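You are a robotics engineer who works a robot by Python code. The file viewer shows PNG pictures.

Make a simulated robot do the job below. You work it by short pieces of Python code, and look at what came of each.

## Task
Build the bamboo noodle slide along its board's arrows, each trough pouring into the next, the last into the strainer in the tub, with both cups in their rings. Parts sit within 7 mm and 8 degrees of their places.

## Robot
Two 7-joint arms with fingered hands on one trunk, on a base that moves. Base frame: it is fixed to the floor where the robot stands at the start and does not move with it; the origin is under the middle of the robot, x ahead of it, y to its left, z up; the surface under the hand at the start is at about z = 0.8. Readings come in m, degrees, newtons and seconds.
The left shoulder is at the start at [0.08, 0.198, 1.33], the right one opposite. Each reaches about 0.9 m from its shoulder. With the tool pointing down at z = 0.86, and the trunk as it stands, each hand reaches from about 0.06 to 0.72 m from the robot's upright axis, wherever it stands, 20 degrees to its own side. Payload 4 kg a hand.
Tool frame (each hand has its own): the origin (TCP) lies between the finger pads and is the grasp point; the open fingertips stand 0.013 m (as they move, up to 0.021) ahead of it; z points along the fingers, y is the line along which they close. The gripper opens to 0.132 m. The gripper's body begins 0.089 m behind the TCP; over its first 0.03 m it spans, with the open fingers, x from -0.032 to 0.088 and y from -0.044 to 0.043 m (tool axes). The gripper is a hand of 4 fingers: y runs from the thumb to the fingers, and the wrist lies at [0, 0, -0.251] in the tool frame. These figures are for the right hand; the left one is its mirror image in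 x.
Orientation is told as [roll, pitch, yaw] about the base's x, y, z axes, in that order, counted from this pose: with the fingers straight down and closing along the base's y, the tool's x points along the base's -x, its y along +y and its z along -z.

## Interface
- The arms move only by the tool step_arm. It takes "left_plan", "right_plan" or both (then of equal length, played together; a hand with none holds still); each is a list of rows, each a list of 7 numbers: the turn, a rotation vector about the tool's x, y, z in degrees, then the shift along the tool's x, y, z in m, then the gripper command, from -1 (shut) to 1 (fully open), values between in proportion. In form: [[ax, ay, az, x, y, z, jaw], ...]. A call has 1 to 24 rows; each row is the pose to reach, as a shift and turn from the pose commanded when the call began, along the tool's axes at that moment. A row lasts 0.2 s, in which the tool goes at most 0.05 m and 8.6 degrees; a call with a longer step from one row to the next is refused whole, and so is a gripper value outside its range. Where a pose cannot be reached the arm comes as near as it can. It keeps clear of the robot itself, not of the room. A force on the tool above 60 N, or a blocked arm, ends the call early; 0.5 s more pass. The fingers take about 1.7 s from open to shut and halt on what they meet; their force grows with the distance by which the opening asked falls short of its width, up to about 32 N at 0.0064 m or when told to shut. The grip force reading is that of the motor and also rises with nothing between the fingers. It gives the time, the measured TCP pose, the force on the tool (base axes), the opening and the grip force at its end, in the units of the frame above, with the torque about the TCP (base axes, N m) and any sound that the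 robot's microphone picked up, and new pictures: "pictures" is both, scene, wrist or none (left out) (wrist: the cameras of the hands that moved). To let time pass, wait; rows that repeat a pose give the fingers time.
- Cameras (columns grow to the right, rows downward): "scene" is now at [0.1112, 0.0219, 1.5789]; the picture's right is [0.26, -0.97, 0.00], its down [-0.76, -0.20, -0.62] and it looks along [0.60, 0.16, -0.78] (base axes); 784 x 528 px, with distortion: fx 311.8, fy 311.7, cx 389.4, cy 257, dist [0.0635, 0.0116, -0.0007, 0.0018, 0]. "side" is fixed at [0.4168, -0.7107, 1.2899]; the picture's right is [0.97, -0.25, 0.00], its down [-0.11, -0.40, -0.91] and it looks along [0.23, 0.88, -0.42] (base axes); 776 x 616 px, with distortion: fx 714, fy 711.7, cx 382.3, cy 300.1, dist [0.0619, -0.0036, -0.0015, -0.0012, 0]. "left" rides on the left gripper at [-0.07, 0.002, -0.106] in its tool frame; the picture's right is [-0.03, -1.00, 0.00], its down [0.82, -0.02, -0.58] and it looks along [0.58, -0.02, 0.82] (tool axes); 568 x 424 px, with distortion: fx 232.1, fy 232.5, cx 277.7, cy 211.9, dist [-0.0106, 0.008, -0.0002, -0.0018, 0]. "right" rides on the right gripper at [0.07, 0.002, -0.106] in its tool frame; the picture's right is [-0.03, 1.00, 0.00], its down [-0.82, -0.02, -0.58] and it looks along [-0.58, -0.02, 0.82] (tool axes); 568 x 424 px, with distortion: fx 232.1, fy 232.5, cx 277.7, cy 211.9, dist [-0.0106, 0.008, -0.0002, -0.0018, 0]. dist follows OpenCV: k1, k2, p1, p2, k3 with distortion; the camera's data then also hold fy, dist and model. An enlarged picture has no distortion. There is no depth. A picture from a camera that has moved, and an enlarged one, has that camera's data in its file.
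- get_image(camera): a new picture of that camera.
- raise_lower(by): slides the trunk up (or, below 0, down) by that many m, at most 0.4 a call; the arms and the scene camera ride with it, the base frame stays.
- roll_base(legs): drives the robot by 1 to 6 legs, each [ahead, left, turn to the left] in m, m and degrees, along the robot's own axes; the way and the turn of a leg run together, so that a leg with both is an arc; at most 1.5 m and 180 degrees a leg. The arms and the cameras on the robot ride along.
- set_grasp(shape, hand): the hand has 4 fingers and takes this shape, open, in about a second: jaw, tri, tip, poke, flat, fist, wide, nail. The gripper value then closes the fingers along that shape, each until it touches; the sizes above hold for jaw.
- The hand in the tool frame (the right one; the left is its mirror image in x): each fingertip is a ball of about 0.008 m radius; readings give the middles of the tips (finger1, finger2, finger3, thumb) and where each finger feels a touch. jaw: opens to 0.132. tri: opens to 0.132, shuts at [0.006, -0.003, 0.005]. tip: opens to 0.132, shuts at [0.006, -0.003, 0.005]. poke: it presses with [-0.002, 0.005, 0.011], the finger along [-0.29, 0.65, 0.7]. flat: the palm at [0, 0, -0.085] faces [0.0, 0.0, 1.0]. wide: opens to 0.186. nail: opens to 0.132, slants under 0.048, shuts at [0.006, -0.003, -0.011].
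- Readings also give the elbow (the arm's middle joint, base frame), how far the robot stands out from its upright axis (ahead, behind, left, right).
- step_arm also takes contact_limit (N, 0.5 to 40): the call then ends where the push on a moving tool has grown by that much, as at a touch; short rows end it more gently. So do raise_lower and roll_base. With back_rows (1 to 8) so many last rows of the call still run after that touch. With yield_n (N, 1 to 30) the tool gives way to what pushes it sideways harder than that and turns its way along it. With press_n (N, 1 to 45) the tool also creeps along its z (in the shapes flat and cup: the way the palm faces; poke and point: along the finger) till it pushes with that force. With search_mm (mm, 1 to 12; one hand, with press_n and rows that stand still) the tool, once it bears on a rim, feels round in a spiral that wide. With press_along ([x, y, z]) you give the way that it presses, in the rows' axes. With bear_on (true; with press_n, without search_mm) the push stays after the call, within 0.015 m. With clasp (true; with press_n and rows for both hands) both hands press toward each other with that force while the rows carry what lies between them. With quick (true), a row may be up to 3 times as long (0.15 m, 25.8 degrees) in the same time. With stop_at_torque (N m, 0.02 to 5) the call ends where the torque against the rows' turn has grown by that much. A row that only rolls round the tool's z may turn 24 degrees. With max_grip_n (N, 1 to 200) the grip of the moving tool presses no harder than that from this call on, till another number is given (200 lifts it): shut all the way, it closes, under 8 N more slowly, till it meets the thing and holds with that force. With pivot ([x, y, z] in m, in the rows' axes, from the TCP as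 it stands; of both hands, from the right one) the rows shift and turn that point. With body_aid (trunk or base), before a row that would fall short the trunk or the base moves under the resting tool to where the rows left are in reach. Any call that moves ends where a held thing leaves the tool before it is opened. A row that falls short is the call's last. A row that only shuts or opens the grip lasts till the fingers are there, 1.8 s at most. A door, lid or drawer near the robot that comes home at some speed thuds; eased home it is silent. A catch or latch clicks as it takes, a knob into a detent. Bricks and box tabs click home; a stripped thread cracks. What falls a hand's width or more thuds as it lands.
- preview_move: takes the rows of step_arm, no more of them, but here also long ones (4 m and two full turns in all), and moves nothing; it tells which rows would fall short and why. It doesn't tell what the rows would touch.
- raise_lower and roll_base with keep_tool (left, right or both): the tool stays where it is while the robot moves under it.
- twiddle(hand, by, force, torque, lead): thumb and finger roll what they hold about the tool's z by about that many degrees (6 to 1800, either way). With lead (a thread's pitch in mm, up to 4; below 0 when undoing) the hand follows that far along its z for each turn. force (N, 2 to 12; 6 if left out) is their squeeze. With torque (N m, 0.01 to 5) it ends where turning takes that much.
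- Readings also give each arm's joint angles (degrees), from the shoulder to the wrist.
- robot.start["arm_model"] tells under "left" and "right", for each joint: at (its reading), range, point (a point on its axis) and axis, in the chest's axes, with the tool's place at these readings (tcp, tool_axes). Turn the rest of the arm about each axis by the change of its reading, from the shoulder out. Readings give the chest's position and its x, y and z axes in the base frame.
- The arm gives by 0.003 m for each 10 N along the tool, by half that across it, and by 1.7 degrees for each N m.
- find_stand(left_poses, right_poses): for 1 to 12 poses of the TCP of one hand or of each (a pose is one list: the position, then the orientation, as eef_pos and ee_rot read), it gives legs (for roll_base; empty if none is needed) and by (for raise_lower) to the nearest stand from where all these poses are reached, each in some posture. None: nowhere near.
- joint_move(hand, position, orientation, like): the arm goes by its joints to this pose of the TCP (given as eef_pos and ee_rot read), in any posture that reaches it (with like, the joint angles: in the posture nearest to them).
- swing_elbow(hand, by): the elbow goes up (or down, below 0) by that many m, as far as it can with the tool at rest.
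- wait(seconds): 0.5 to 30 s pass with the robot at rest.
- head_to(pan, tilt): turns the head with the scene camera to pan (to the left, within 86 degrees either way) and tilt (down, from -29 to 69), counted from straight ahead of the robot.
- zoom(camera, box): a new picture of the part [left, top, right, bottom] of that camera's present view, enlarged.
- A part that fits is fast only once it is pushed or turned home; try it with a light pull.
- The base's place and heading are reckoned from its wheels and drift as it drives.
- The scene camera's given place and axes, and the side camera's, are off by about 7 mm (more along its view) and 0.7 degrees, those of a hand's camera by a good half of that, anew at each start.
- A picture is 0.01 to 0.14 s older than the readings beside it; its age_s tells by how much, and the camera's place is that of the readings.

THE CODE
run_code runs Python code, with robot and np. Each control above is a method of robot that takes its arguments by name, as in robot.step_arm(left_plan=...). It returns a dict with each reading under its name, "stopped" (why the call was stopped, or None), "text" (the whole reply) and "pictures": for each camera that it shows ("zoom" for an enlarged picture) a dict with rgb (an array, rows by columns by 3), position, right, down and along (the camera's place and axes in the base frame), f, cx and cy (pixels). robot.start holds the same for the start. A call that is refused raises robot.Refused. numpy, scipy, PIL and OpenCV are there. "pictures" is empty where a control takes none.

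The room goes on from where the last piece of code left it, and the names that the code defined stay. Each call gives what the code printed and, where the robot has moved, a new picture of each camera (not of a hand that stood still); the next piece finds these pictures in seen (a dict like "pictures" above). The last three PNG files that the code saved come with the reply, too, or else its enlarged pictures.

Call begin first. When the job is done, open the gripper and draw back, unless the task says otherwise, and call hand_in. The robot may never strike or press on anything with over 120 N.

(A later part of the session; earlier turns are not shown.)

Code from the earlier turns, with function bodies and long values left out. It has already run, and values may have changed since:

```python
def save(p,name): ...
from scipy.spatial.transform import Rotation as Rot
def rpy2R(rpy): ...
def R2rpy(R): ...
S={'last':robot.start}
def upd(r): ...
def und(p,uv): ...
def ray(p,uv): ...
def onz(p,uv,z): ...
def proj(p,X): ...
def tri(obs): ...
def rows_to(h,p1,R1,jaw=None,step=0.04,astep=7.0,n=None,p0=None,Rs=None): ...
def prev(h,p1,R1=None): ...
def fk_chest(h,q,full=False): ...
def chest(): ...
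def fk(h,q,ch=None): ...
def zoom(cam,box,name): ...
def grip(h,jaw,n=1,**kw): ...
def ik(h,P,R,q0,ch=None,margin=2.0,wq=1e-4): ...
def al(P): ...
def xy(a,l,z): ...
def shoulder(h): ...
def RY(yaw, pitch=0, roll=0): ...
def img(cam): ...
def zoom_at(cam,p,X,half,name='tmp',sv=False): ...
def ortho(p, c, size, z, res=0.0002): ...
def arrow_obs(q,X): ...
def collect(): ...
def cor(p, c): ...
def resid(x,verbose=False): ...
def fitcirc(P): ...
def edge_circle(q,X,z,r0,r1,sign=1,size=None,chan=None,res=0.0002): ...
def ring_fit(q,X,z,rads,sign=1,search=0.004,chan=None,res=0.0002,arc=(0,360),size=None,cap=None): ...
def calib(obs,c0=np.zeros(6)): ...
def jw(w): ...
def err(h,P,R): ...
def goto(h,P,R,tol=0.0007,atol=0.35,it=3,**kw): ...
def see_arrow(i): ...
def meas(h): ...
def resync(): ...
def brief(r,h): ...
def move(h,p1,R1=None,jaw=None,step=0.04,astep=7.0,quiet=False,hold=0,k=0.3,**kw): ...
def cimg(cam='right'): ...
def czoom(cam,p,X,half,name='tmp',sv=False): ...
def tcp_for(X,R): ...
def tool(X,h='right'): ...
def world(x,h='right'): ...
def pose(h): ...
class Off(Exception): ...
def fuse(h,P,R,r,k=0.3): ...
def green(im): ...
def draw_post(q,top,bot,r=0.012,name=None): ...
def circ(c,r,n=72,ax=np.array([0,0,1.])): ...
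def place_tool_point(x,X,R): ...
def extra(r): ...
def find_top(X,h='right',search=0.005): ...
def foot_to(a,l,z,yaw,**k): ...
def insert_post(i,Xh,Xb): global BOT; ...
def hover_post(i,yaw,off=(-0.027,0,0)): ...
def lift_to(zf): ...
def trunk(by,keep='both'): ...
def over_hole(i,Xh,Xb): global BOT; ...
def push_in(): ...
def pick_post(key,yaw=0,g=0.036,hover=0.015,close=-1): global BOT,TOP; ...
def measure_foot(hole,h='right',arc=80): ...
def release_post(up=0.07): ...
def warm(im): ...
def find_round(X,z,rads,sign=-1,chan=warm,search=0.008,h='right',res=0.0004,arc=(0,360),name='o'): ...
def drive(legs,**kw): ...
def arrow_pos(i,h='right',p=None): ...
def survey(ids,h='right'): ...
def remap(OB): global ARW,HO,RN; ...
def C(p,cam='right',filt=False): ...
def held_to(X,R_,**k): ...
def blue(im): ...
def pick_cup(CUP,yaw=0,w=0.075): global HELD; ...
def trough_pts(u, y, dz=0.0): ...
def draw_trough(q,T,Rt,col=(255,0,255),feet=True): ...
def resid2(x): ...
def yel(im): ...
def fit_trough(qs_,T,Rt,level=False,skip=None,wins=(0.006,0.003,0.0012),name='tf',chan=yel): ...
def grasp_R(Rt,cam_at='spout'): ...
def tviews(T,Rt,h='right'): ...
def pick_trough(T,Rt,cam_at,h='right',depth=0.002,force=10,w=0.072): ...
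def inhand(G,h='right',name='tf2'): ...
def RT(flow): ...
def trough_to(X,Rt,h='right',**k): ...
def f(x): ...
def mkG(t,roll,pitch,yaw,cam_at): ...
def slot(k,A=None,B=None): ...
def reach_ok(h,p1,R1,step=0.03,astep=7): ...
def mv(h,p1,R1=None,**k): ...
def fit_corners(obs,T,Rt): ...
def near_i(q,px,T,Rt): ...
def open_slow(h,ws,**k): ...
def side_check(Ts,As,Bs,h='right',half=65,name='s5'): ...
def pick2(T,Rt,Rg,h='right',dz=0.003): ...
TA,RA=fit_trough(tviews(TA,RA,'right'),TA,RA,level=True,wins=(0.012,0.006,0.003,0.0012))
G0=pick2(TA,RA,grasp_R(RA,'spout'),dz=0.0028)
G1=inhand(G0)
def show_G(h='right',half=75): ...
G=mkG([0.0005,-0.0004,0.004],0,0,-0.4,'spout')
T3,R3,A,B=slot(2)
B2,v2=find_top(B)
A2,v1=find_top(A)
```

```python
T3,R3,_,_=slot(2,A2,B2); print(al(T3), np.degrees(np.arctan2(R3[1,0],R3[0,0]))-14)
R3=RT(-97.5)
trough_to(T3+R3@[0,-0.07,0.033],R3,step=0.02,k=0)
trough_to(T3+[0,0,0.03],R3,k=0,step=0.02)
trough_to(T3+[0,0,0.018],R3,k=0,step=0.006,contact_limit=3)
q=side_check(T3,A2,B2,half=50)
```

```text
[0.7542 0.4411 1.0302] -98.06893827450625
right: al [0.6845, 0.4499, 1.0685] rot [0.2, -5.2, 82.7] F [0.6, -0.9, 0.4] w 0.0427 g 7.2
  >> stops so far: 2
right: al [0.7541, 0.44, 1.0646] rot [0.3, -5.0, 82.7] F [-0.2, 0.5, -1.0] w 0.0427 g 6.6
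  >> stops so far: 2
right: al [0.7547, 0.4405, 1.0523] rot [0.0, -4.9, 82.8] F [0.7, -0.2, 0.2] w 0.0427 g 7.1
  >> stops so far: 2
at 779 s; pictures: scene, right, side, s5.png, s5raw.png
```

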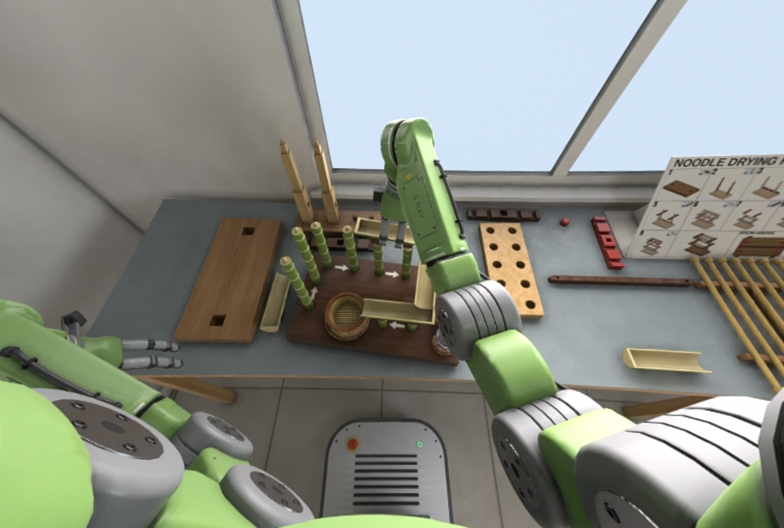

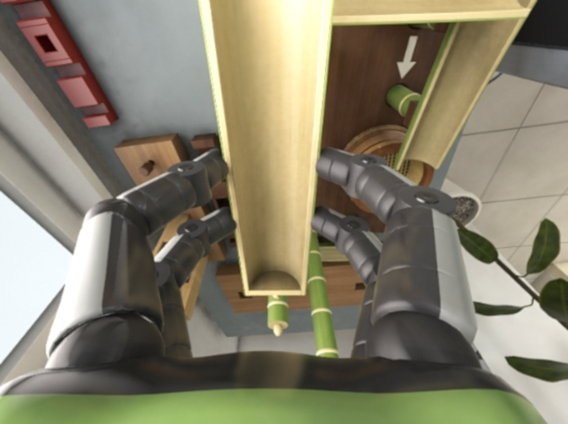

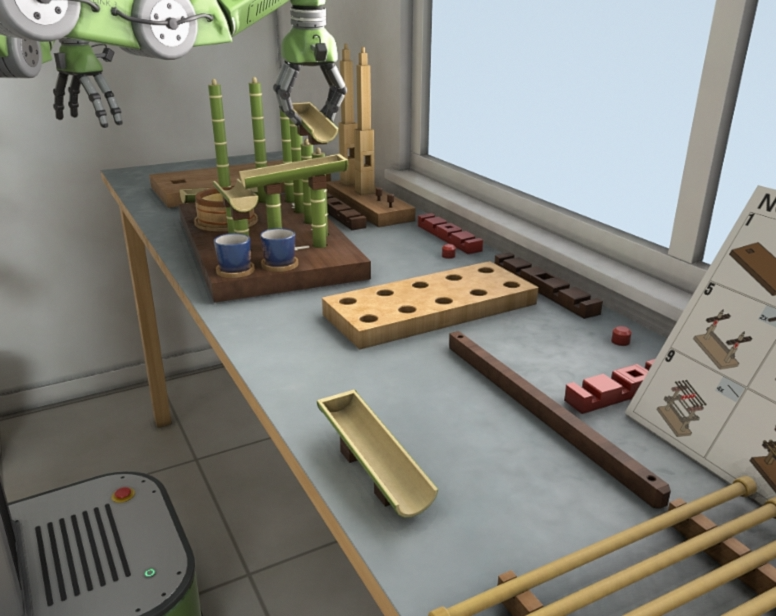

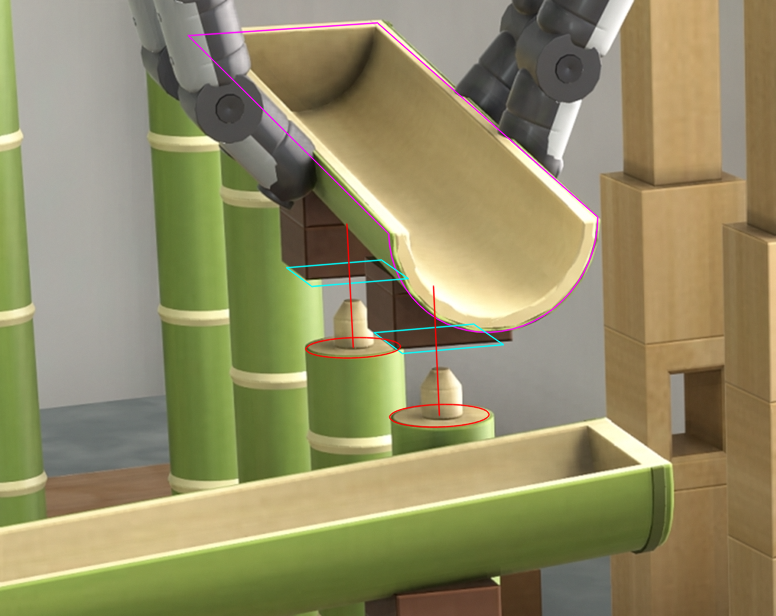

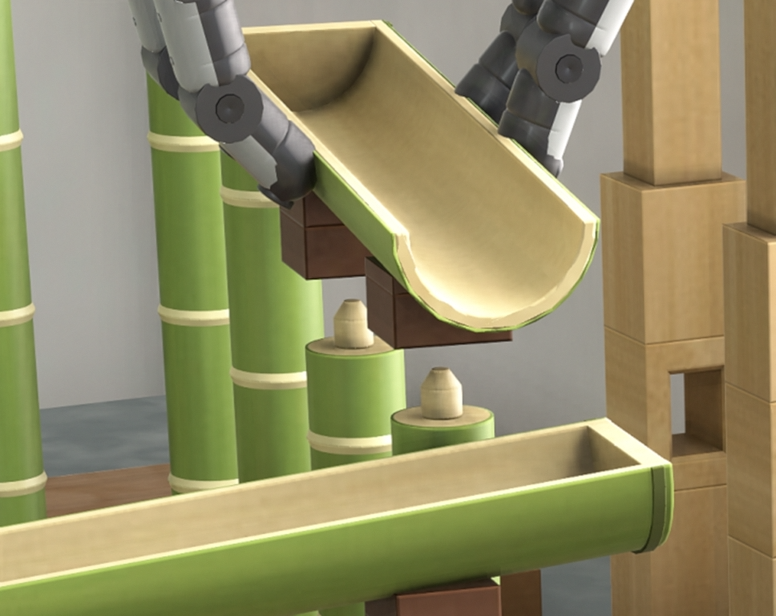

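```python
def seat(Ts,Rs,h='right',half=50):
    try:
        r=trough_to(Ts+[0,0,0.005],Rs,h,k=0,step=0.002,contact_limit=3)
        r=move(h,pose(h)[0]+[0,0,-0.009],step=0.0015,contact_limit=3,k=0)
    except Off as e: print('OFF',e)
    print('left mm',((world(G[0],h)-Ts)*1000).round(1), S['last'].get(h+'_touch'))
    q=czoom('side',cimg('side'),Ts+[0,0,-0.025],half,'s5',False); save(q['rgb'],'s5b.png')
seat(T3,R3)
```

```text
right: al [0.7527, 0.4421, 1.0385] rot [0.1, -5.0, 82.6] F [0.0, -0.9, -0.9] w 0.0428 g 6.6
  >> stops so far: 2
right: al [0.7559, 0.4412, 1.0346] rot [0.1, -5.1, 82.6] F [-0.1, 0.0, 0.1] w 0.0429 g 7.2 STOPPED: stopped in row 6 (right hand): the force on the tool changed by as much as was asked; the commanded pose now lies on the row's line, as far along as the tool got
  >> stops so far: 2
left mm [2.  0.5 0.4] [[0.0181, 0.0229, 0.0028], [-0.0179, 0.0228, 0.0043], [-0.0182, -0.0241, 0.0033], [0.0179, -0.0223, 0.004]]
at 783 s; pictures: scene, right, side, s5b.png
```

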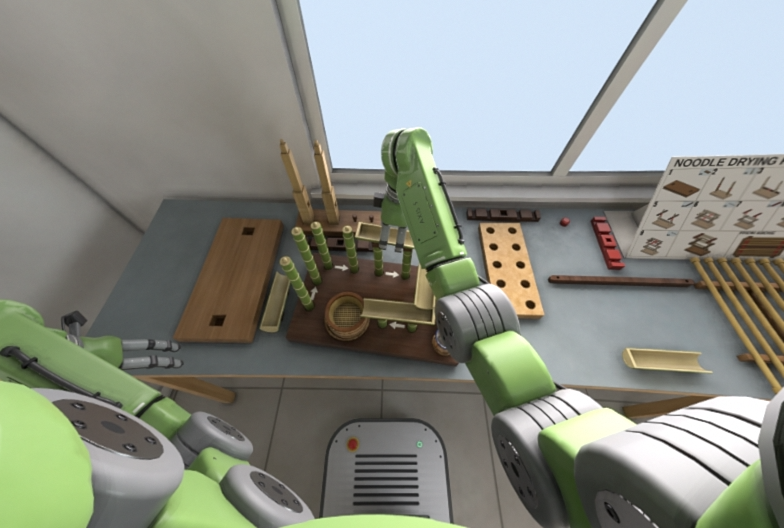

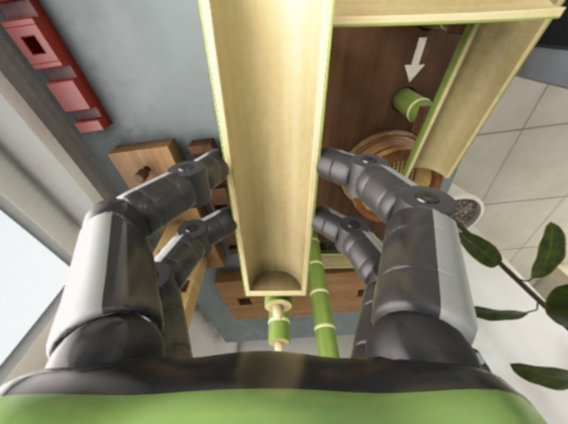

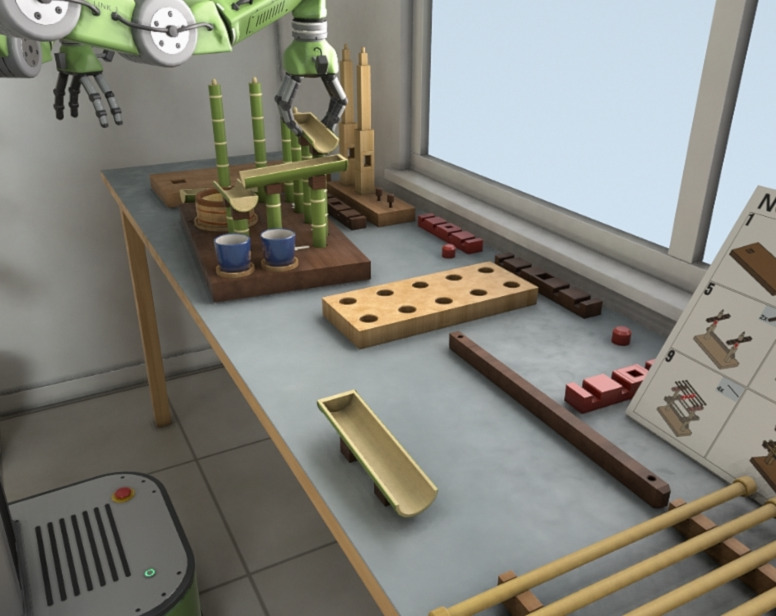

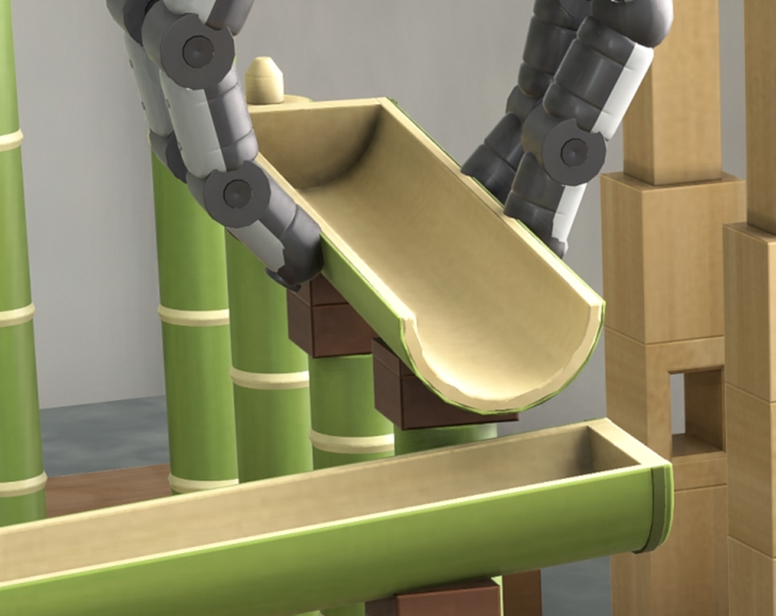

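```python
def let_go(h='right'):
    grip(h,jw(0.068),n=5)
    P,R_=pose(h)
    mv(h,P+[0,0,0.03],R_,step=0.008,contact_limit=3)
let_go()
q=czoom('side',cimg('side'),T3+[0,0,-0.025],50,'s5',False); save(q['rgb'],'s5b.png')
P,R_=pose('right')
mv('right',P+[0,0,0.02],R_,step=0.02)
mv('right',xy(0.74,0.20,1.06),RY(85),step=0.04)
mv('right',xy(0.68,-0.02,0.98),RY(88),step=0.045)
TB=xy(0.525,-0.236,0.840); RB=RT(-89.5)
mv('right',xy(0.56,-0.22,0.93),RY(88),step=0.045)
for X in (TB+RB@[0.045,0,0.07],TB+[0,0,0.03],TB):
    print(reach_ok('right',X,grasp_R(RB,'spout')))
print(S['last']['trunk travel left (down, up)'])
```

```text
right: al [0.7537, 0.442, 1.0326] rot [0.1, -5.1, 82.6] F [-0.8, -1.0, -0.8] w 0.0667 g 0.2 Fm [0.2, -0.07, -0.1]
  tips [[0.0176, 0.042, 0.0047], [-0.0183, 0.0418, 0.0051], [-0.0185, -0.0409, 0.005], [0.018, -0.042, 0.0051]]
  >> stops so far: 2
right: al [0.7538, 0.4436, 1.0639] rot [0.0, -5.1, 82.6] F [0.7, -0.6, -0.7] w 0.0669 g 0.1
  >> stops so far: 2
right: al [0.7537, 0.4415, 1.084] rot [0.0, -5.2, 82.6] F [0.4, -0.3, -0.4] w 0.0669 g 0.1
  >> stops so far: 2
right: al [0.7395, 0.1986, 1.0598] rot [-0.1, -0.1, 85.2] F [0.4, 0.0, 0.0] w 0.0669 g 0.1
  >> stops so far: 2
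right: al [0.6805, -0.0225, 0.9792] rot [0.3, 0.0, 88.3] F [1.1, 0.5, -0.2] w 0.0669 g 0.1
  >> stops so far: 2
right: al [0.5623, -0.219, 0.9293] rot [0.2, 0.1, 88.5] F [-0.5, 0.5, 0.5] w 0.0669 g 0.0
  >> stops so far: 2
(False, 'right hand would fall short: row 3 (row 3: the arm is stretched; short by 0.017 m and 1.0 degrees; the last pose is in reach with the trunk moved by -0.05 m; with body_aid the robot looks for a place from which the rows are in reach)')
(True, 'every row is in reach')
(False, 'right hand would fall short: row 4 (row 4: the arm is stretched; short by 0.013 m and 1.0 degrees; the last pose is in reach with the trunk moved by -0.15 m; with body_aid the robot looks for a place from which the rows are in reach)')
[-0.83, 0.01]
at 793 s; pictures: scene, right, side, s5b.png
```

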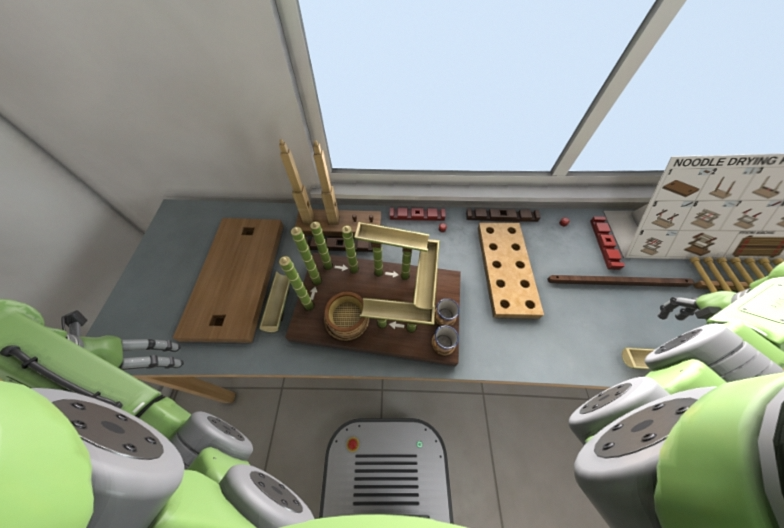

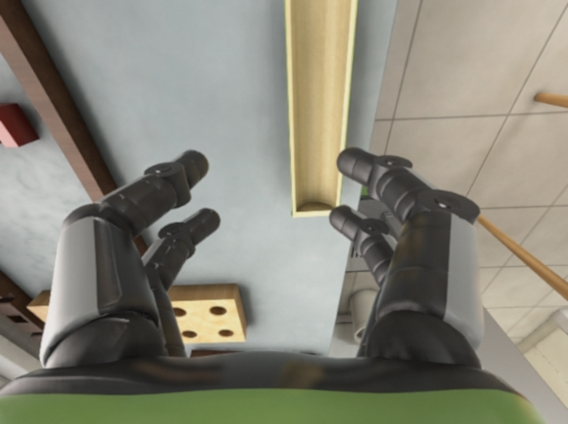

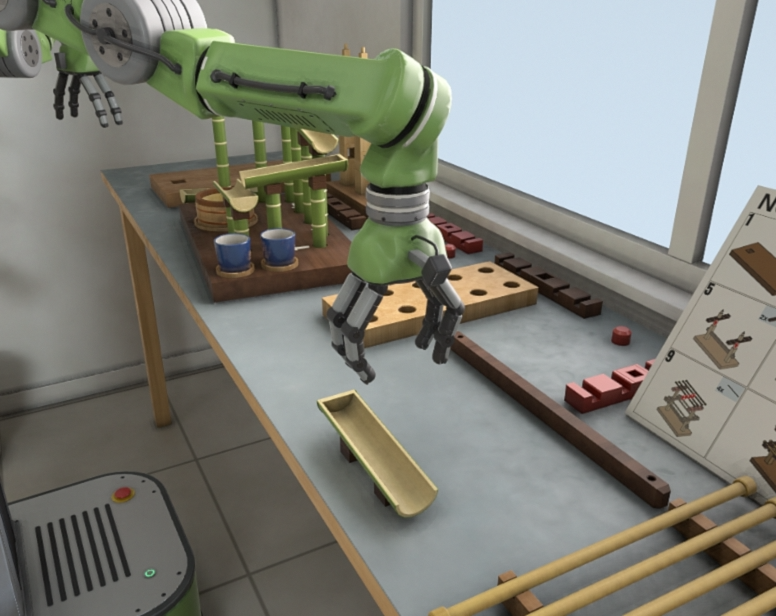

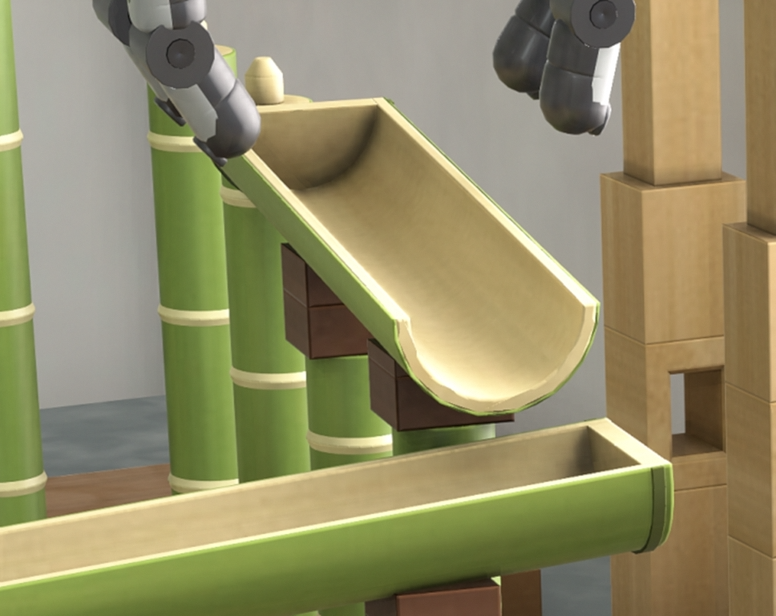

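```python
trunk(-0.08,'right')
mv('right',TB+RB@[0.04,0,0.07],grasp_R(RB,'spout'),step=0.02,hold=2,k=0.5)
TB,RB=fit_trough(tviews(TB,RB,'right'),TB,RB,level=True,wins=(0.012,0.006,0.003,0.0012))
print(reach_ok('right',TB,grasp_R(RB,'spout')))
```

```text
trunk [-0.769, 0.071] None
right: al [0.5624, -0.2211, 0.9295] rot [0.2, 0.1, 88.5] F [0.5, -0.2, -0.7] w 0.0669 g 0.0
left: al [0.4378, 0.9465, 0.9163] rot [0.1, 0.3, 28.9] F [-0.2, 0.3, -0.9] w 0.1317 g 0.0
  >> right hand out of reach, approached as far as the arm can: row 1 | stops so far: 2
right: al [0.5257, -0.2745, 0.9097] rot [-0.1, -5.2, 90.3] F [-0.5, -0.6, 0.0] w 0.0669 g 0.1 Fm [-0.24, -0.4, -0.43]
  >> stops so far: 2
trough [ 0.5243 -0.2355  0.8393] rpy [ -0.    -0.   -89.13] n 149 med px 0.23 shift mm [-0.8  0.3 -0.7]
(True, 'every row is in reach')
at 799 s; pictures: scene, right, left, side, tf.png
```

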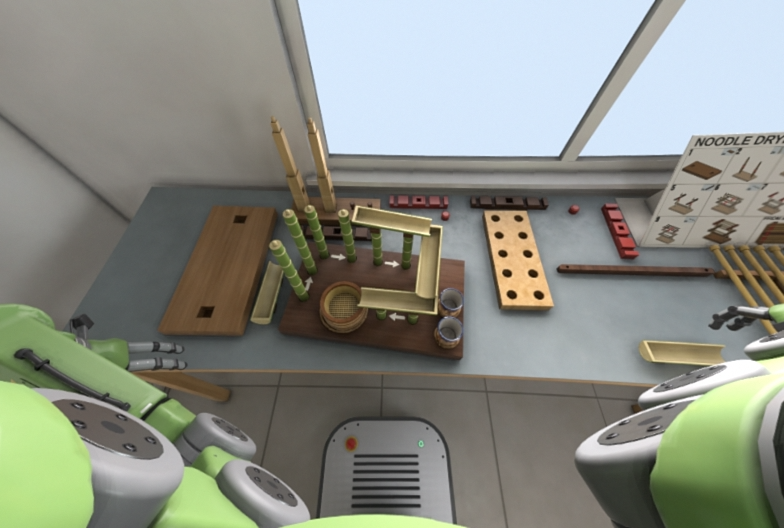

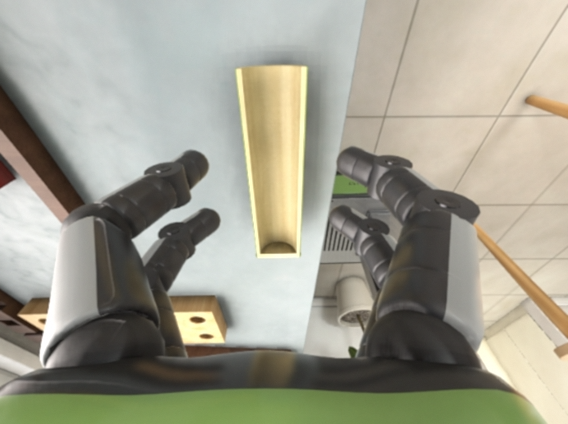

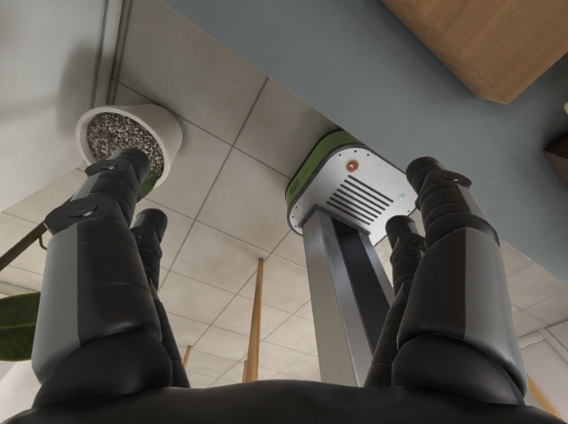

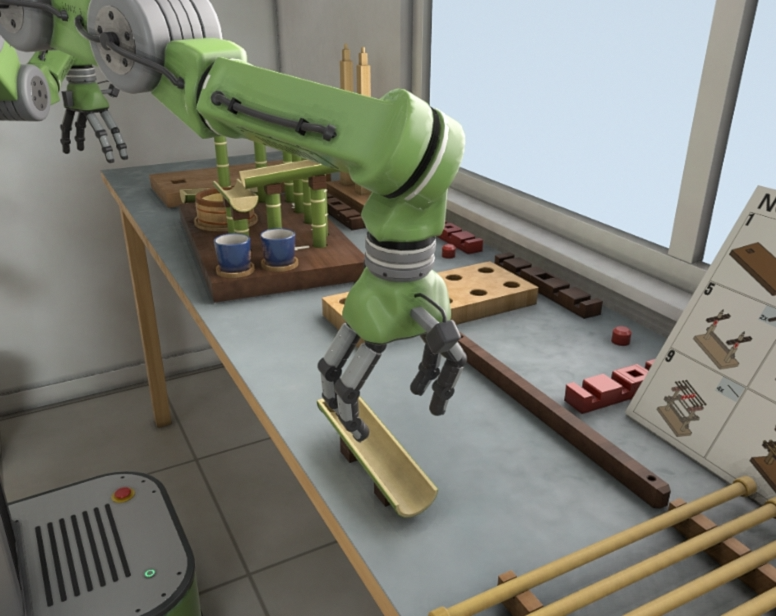

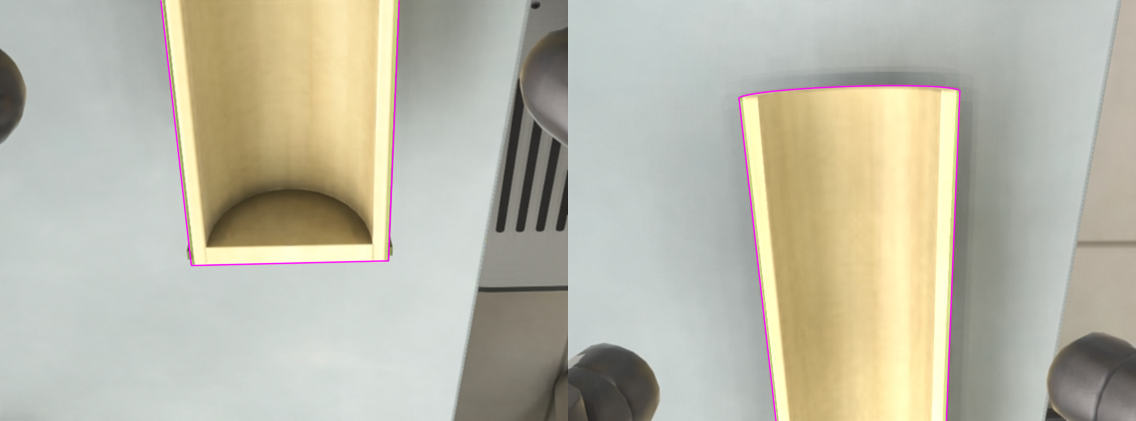

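```python
G0=pick2(TB,RB,grasp_R(RB,'spout'),dz=0.0022)
G=mkG([0.0003,0,0.0022],0,0,0,'spout'); show_G(half=95)
```

```text
right: al [0.5238, -0.2352, 0.869] rot [0.1, -5.1, 90.7] F [-0.3, 0.2, 0.4] w 0.0669 g 0.0 Fm [0.04, 0.1, -0.01]
  >> stops so far: 2
right: al [0.5242, -0.2355, 0.8409] rot [0.1, -5.2, 90.7] F [-0.4, -0.1, -0.2] w 0.0669 g 0.1
  >> stops so far: 2
right: al [0.5243, -0.2352, 0.8411] rot [0.1, -5.1, 90.7] F [-1.3, -0.7, 0.6] w 0.0552 g 0.2 Fm [0.06, 0.11, -0.21]
  tips [[0.0184, 0.0351, 0.0055], [-0.0187, 0.0348, 0.0052], [-0.0183, -0.0362, 0.005], [0.018, -0.035, 0.0053]]
  >> stops so far: 2
right: al [0.5243, -0.2353, 0.8409] rot [0.1, -5.1, 90.7] F [-0.1, -0.5, 0.4] w 0.043 g 5.4 Fm [-0.21, 0.26, 0.17]
  tips [[0.0178, 0.0288, 0.0053], [-0.0175, 0.0291, 0.0054], [-0.0187, -0.0294, 0.0049], [0.018, -0.0289, 0.005]]
  >> stops so far: 2
[[0.0194, 0.0227, 0.0042], [-0.0178, 0.023, 0.0032], [-0.0182, -0.0228, 0.0028], [0.0178, -0.0234, 0.0038]]
right: al [0.5244, -0.2352, 0.8409] rot [0.1, -5.1, 90.7] F [-0.4, 0.2, -0.7] w 0.0421 g 6.8 Fm [0.1, -0.04, -0.22]
  tips [[0.0178, 0.0288, 0.0053], [-0.0184, 0.0274, 0.0046], [-0.0187, -0.0294, 0.0049], [0.0181, -0.0273, 0.0056]]
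  >> stops so far: 2
[ 0.0002 -0.      0.0022]
right: al [0.5249, -0.235, 0.8773] rot [0.1, -5.1, 90.7] F [-0.4, 0.2, -0.3] w 0.0421 g 7.0 Fm [-0.13, 0.28, -0.8]
  >> stops so far: 2
[[0.0182, 0.0232, 0.0037], [-0.0177, 0.0238, 0.0049], [-0.0183, -0.023, 0.0038], [0.0181, -0.0229, 0.004]]
at 807 s; pictures: scene, right, side, w5.png, sC.png
```

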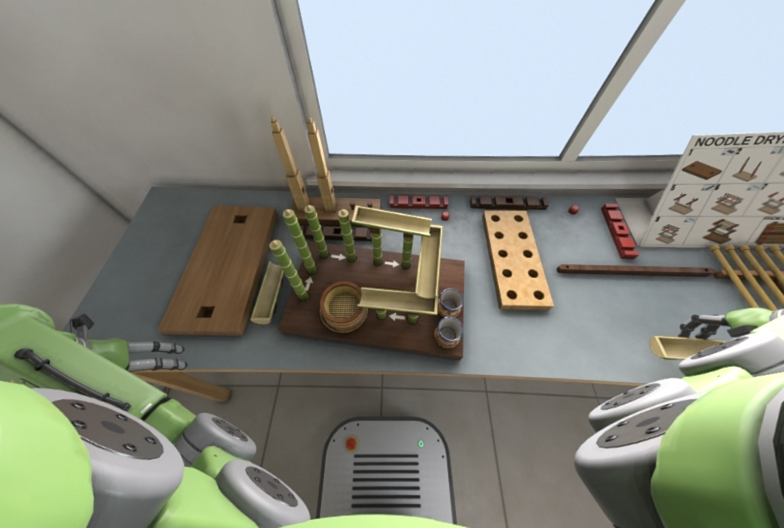

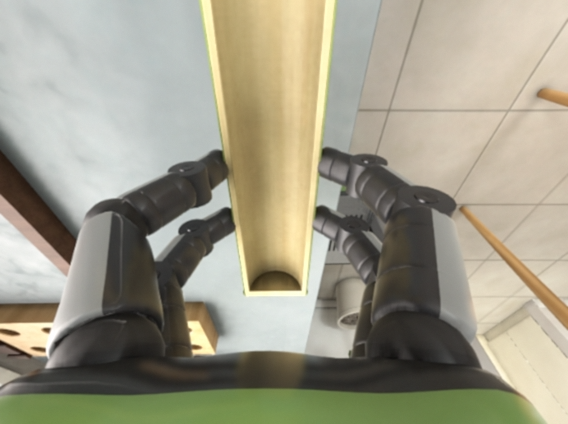

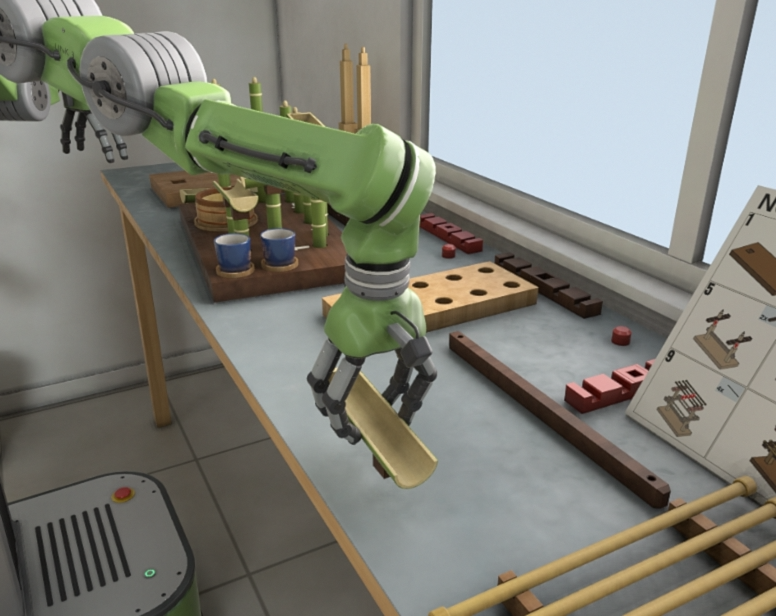

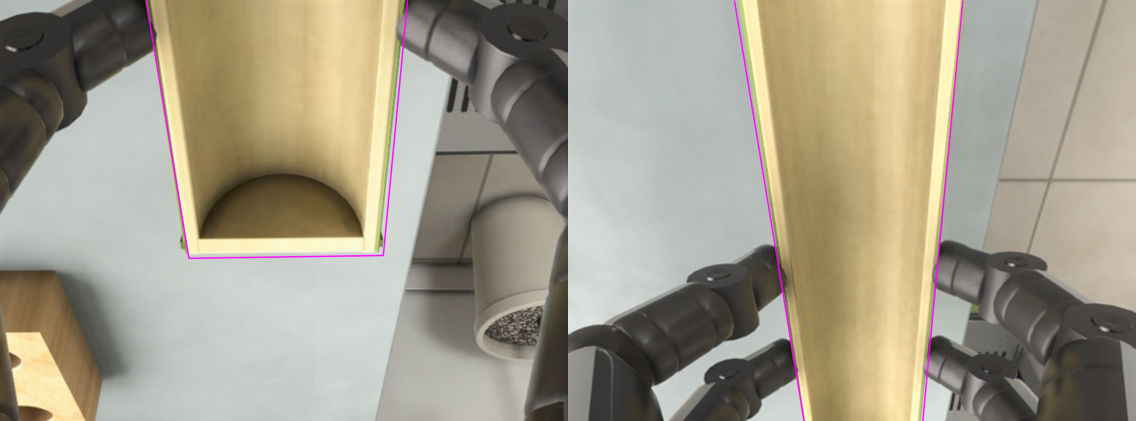

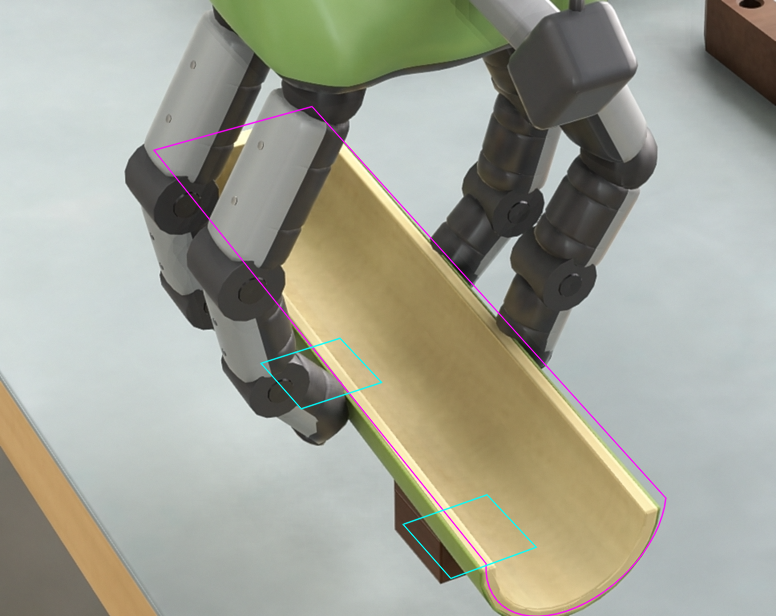

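```python
G=mkG([0.0005,-0.0002,0.0033],0,0,-0.2,'spout')
T2_,R2_,A,B=slot(1); print(al(T2_))
trough_to(xy(0.55,-0.19,0.93),RB,step=0.02)
trunk(S['last']['trunk travel left (down, up)'][1],'right')
trough_to(xy(0.70,0.0,1.02),R2_,step=0.028)
trough_to(xy(0.74,0.18,1.12),R2_,step=0.028)
trough_to(xy(0.73,0.42,1.15),R2_,step=0.028)
trough_to(T2_+R2_@[0.005,-0.08,0.072],R2_,step=0.025,hold=2,k=0.5)
B2,v2=find_top(B,search=0.006)
print(S['last']['trunk travel left (down, up)'])
save(v2,'pegs.png')
```

```text
[0.7727 0.5912 1.0767]
right: al [0.5501, -0.1886, 0.9337] rot [-0.2, -4.8, 91.1] F [0.0, 0.3, -1.0] w 0.0421 g 6.4
  >> stops so far: 2
trunk [-0.84, 0.0] None
right: al [0.5497, -0.1889, 0.9333] rot [-0.0, -5.0, 91.2] F [-0.3, 0.4, -1.3] w 0.0421 g 7.2
left: al [0.4381, 0.9455, 0.9867] rot [0.1, 0.4, 28.9] F [-0.2, -0.5, 0.9] w 0.1317 g 0.0
  >> stops so far: 2
right: al [0.7011, 0.0002, 1.0247] rot [0.1, -5.1, 82.8] F [0.2, 0.5, -0.5] w 0.0421 g 7.0
  >> stops so far: 2
right: al [0.7408, 0.1801, 1.1233] rot [0.1, -5.0, 82.8] F [0.0, 0.1, -0.4] w 0.0421 g 7.1
  >> stops so far: 2
right: al [0.7298, 0.4199, 1.152] rot [0.1, -4.9, 82.8] F [-0.2, 0.0, -0.8] w 0.0421 g 7.1
  >> stops so far: 2
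right: al [0.6922, 0.5954, 1.1498] rot [0.1, -5.0, 82.8] F [-0.7, 0.7, -0.3] w 0.0415 g 7.1 Fm [-0.13, 0.0, -0.21]
  >> stops so far: 2
top [0.77   0.5554 1.034 ] shift mm [2.3 4.2 0. ] r 0.0113 score 0.81
[-0.842, -0.003]
at 821 s; pictures: scene, right, left, side, pegs.png
```

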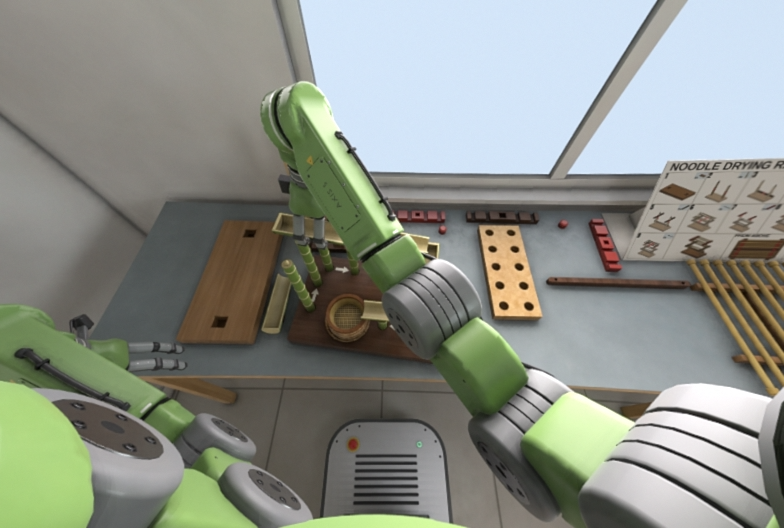

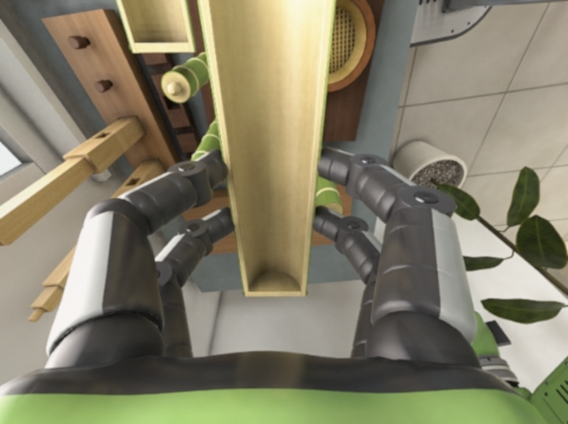

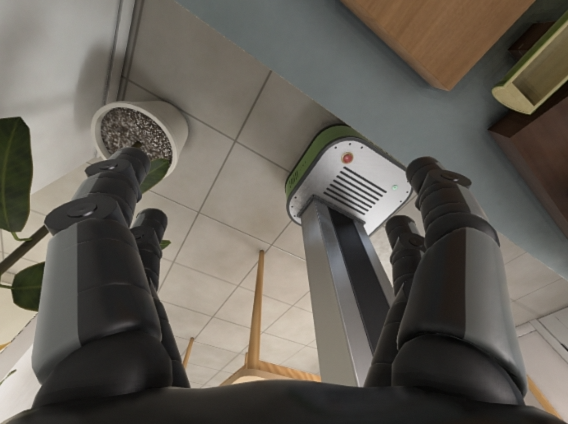

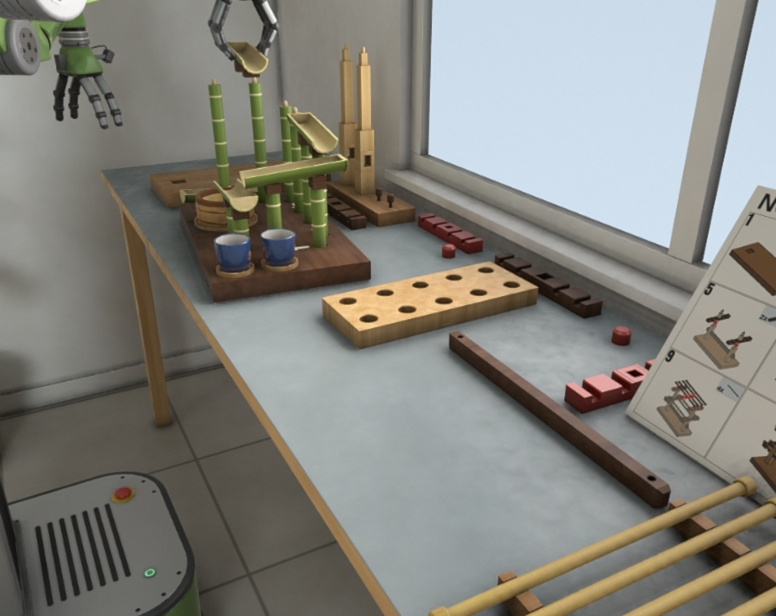

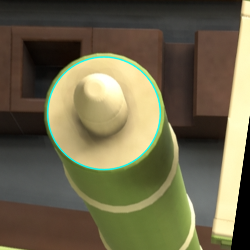

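```python
trough_to(T2_+R2_@[-0.055,-0.08,0.074],R2_,step=0.015,hold=2,k=0)
A2,v1=find_top(A,search=0.006)
save(np.hstack([v1,v2]),'pegs.png'); print(np.linalg.norm(A2-B2))
T2_,R2m,_,_=slot(1,A2,B2); print(al(T2_), np.degrees(np.arctan2(R2m[1,0],R2m[0,0]))-14)
for dz in (0.07,0.02,0):
    Rh=R2m@G[1].T; print(reach_ok('right',T2_+[0,0,dz]-Rh@G[0],Rh))
```

```text
right: al [0.7001, 0.6567, 1.1539] rot [-0.1, -4.8, 83.2] F [-0.4, -0.5, -0.8] w 0.0415 g 7.7 Fm [-0.03, 0.05, -0.4]
  >> stops so far: 2
top [0.7809 0.633  1.034 ] shift mm [3.2 1.8 0. ] r 0.0112 score 0.8
0.07836172246710836
[0.7755 0.5942 1.0767] -97.98288454288237
(True, 'every row is in reach')
(True, 'every row is in reach')
(True, 'every row is in reach')
at 823 s; pictures: scene, right, side, pegs.png
```

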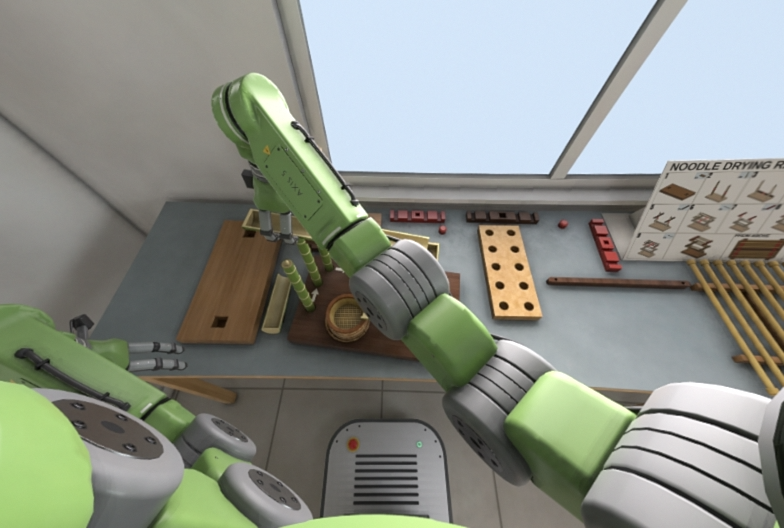

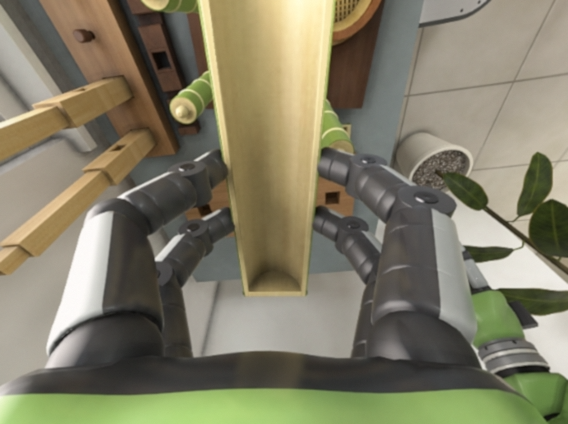

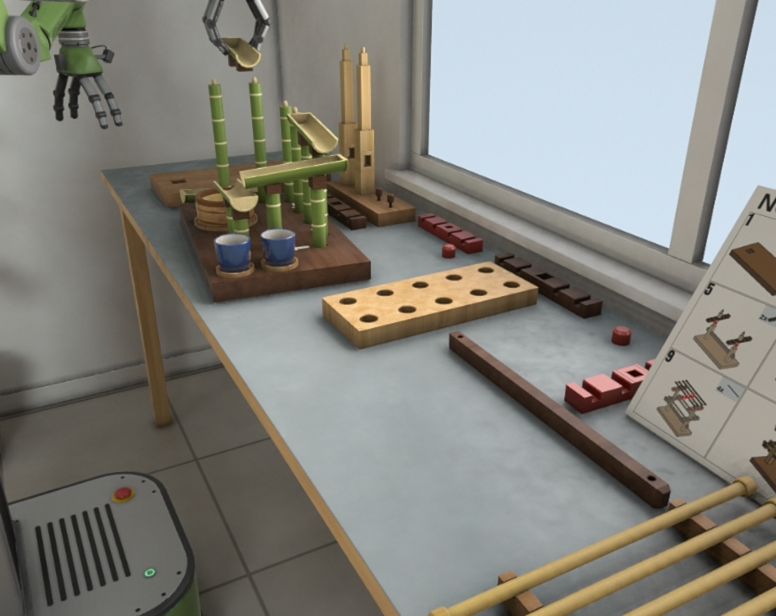

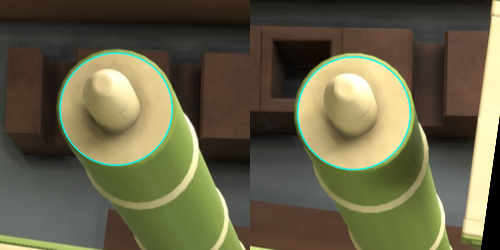

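```python
R2_=RT(-97.6)
trough_to(T2_+[0,0,0.073],R2_,step=0.02,k=0)
trough_to(T2_+[0,0,0.018],R2_,k=0,step=0.008,contact_limit=3)
q=side_check(T2_,A2,B2,half=50)
```

```text
right: al [0.7737, 0.5945, 1.1531] rot [0.0, -4.7, 82.8] F [0.1, 0.2, -0.8] w 0.0415 g 7.4
  >> stops so far: 2
right: al [0.7768, 0.5941, 1.1004] rot [0.0, -4.7, 82.8] F [0.6, -0.2, -1.7] w 0.0413 g 7.0
  >> stops so far: 2
at 827 s; pictures: scene, right, side, s5.png, s5raw.png
```

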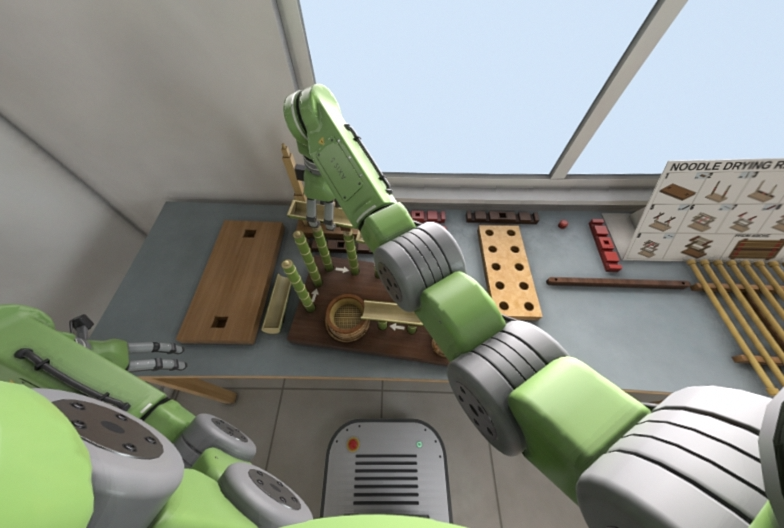

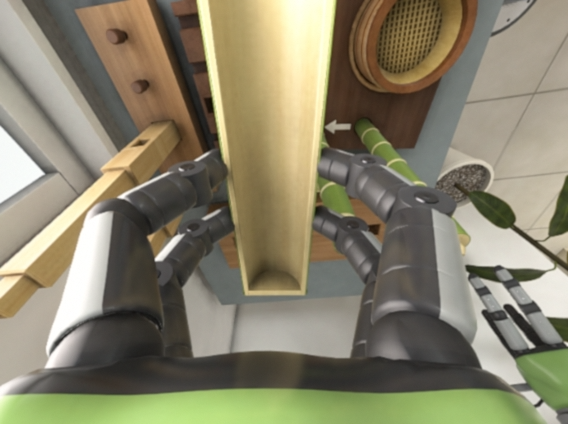

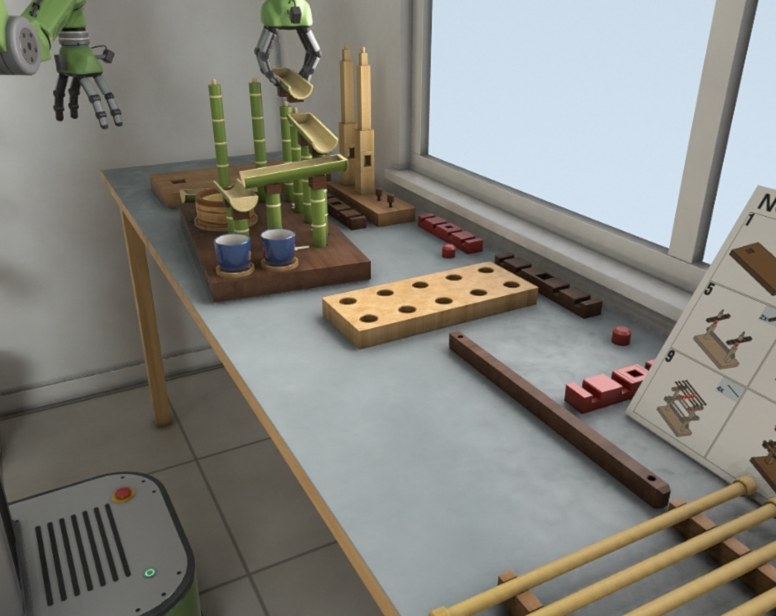

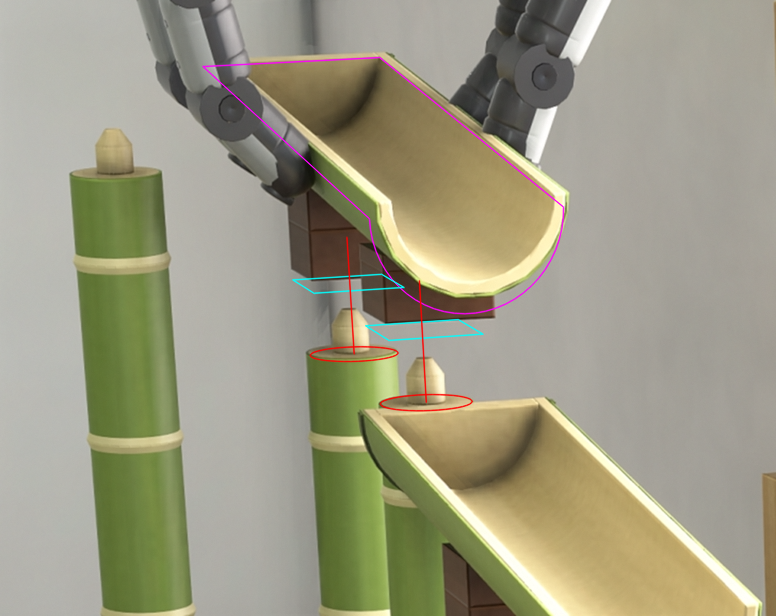

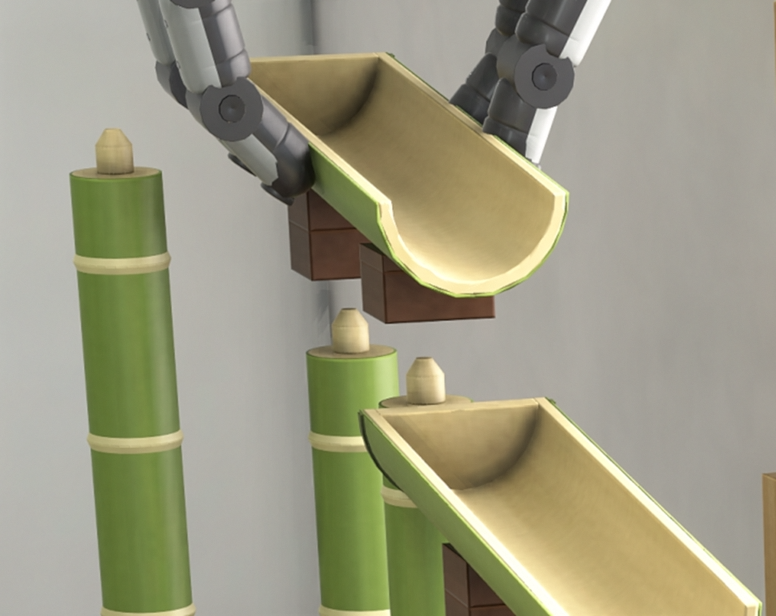

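```python
G=mkG([0.0005,-0.0015,0.0012],0,-0.8,-0.2,'spout')
trough_to(T2_+[0,0,0.016],R2_,k=0,step=0.002,contact_limit=3)
q=side_check(T2_,A2,B2,half=50)
seat(T2_,R2_)
```

```text
right: al [0.7742, 0.594, 1.095] rot [0.2, -5.5, 82.8] F [-0.3, 0.3, -1.4] w 0.0413 g 6.8
  >> stops so far: 2
right: al [0.775, 0.594, 1.0839] rot [0.1, -5.5, 82.8] F [-0.7, 0.0, -0.2] w 0.0413 g 7.1
  >> stops so far: 2
right: al [0.7761, 0.5952, 1.0788] rot [0.1, -5.5, 82.8] F [0.4, 1.1, -0.8] w 0.0421 g 6.5 STOPPED: stopped in row 6 (right hand): the force on the tool changed by as much as was asked; the commanded pose now lies on the row's line, as far along as the tool got
  >> stops so far: 2
left mm [1.8 1.  0.9] [[0.0174, 0.0229, 0.0031], [-0.0178, 0.0225, 0.0033], [-0.0191, -0.0235, 0.0044], [0.0177, -0.0226, 0.004]]
at 832 s; pictures: scene, right, side, s5.png, s5raw.png, s5b.png
```

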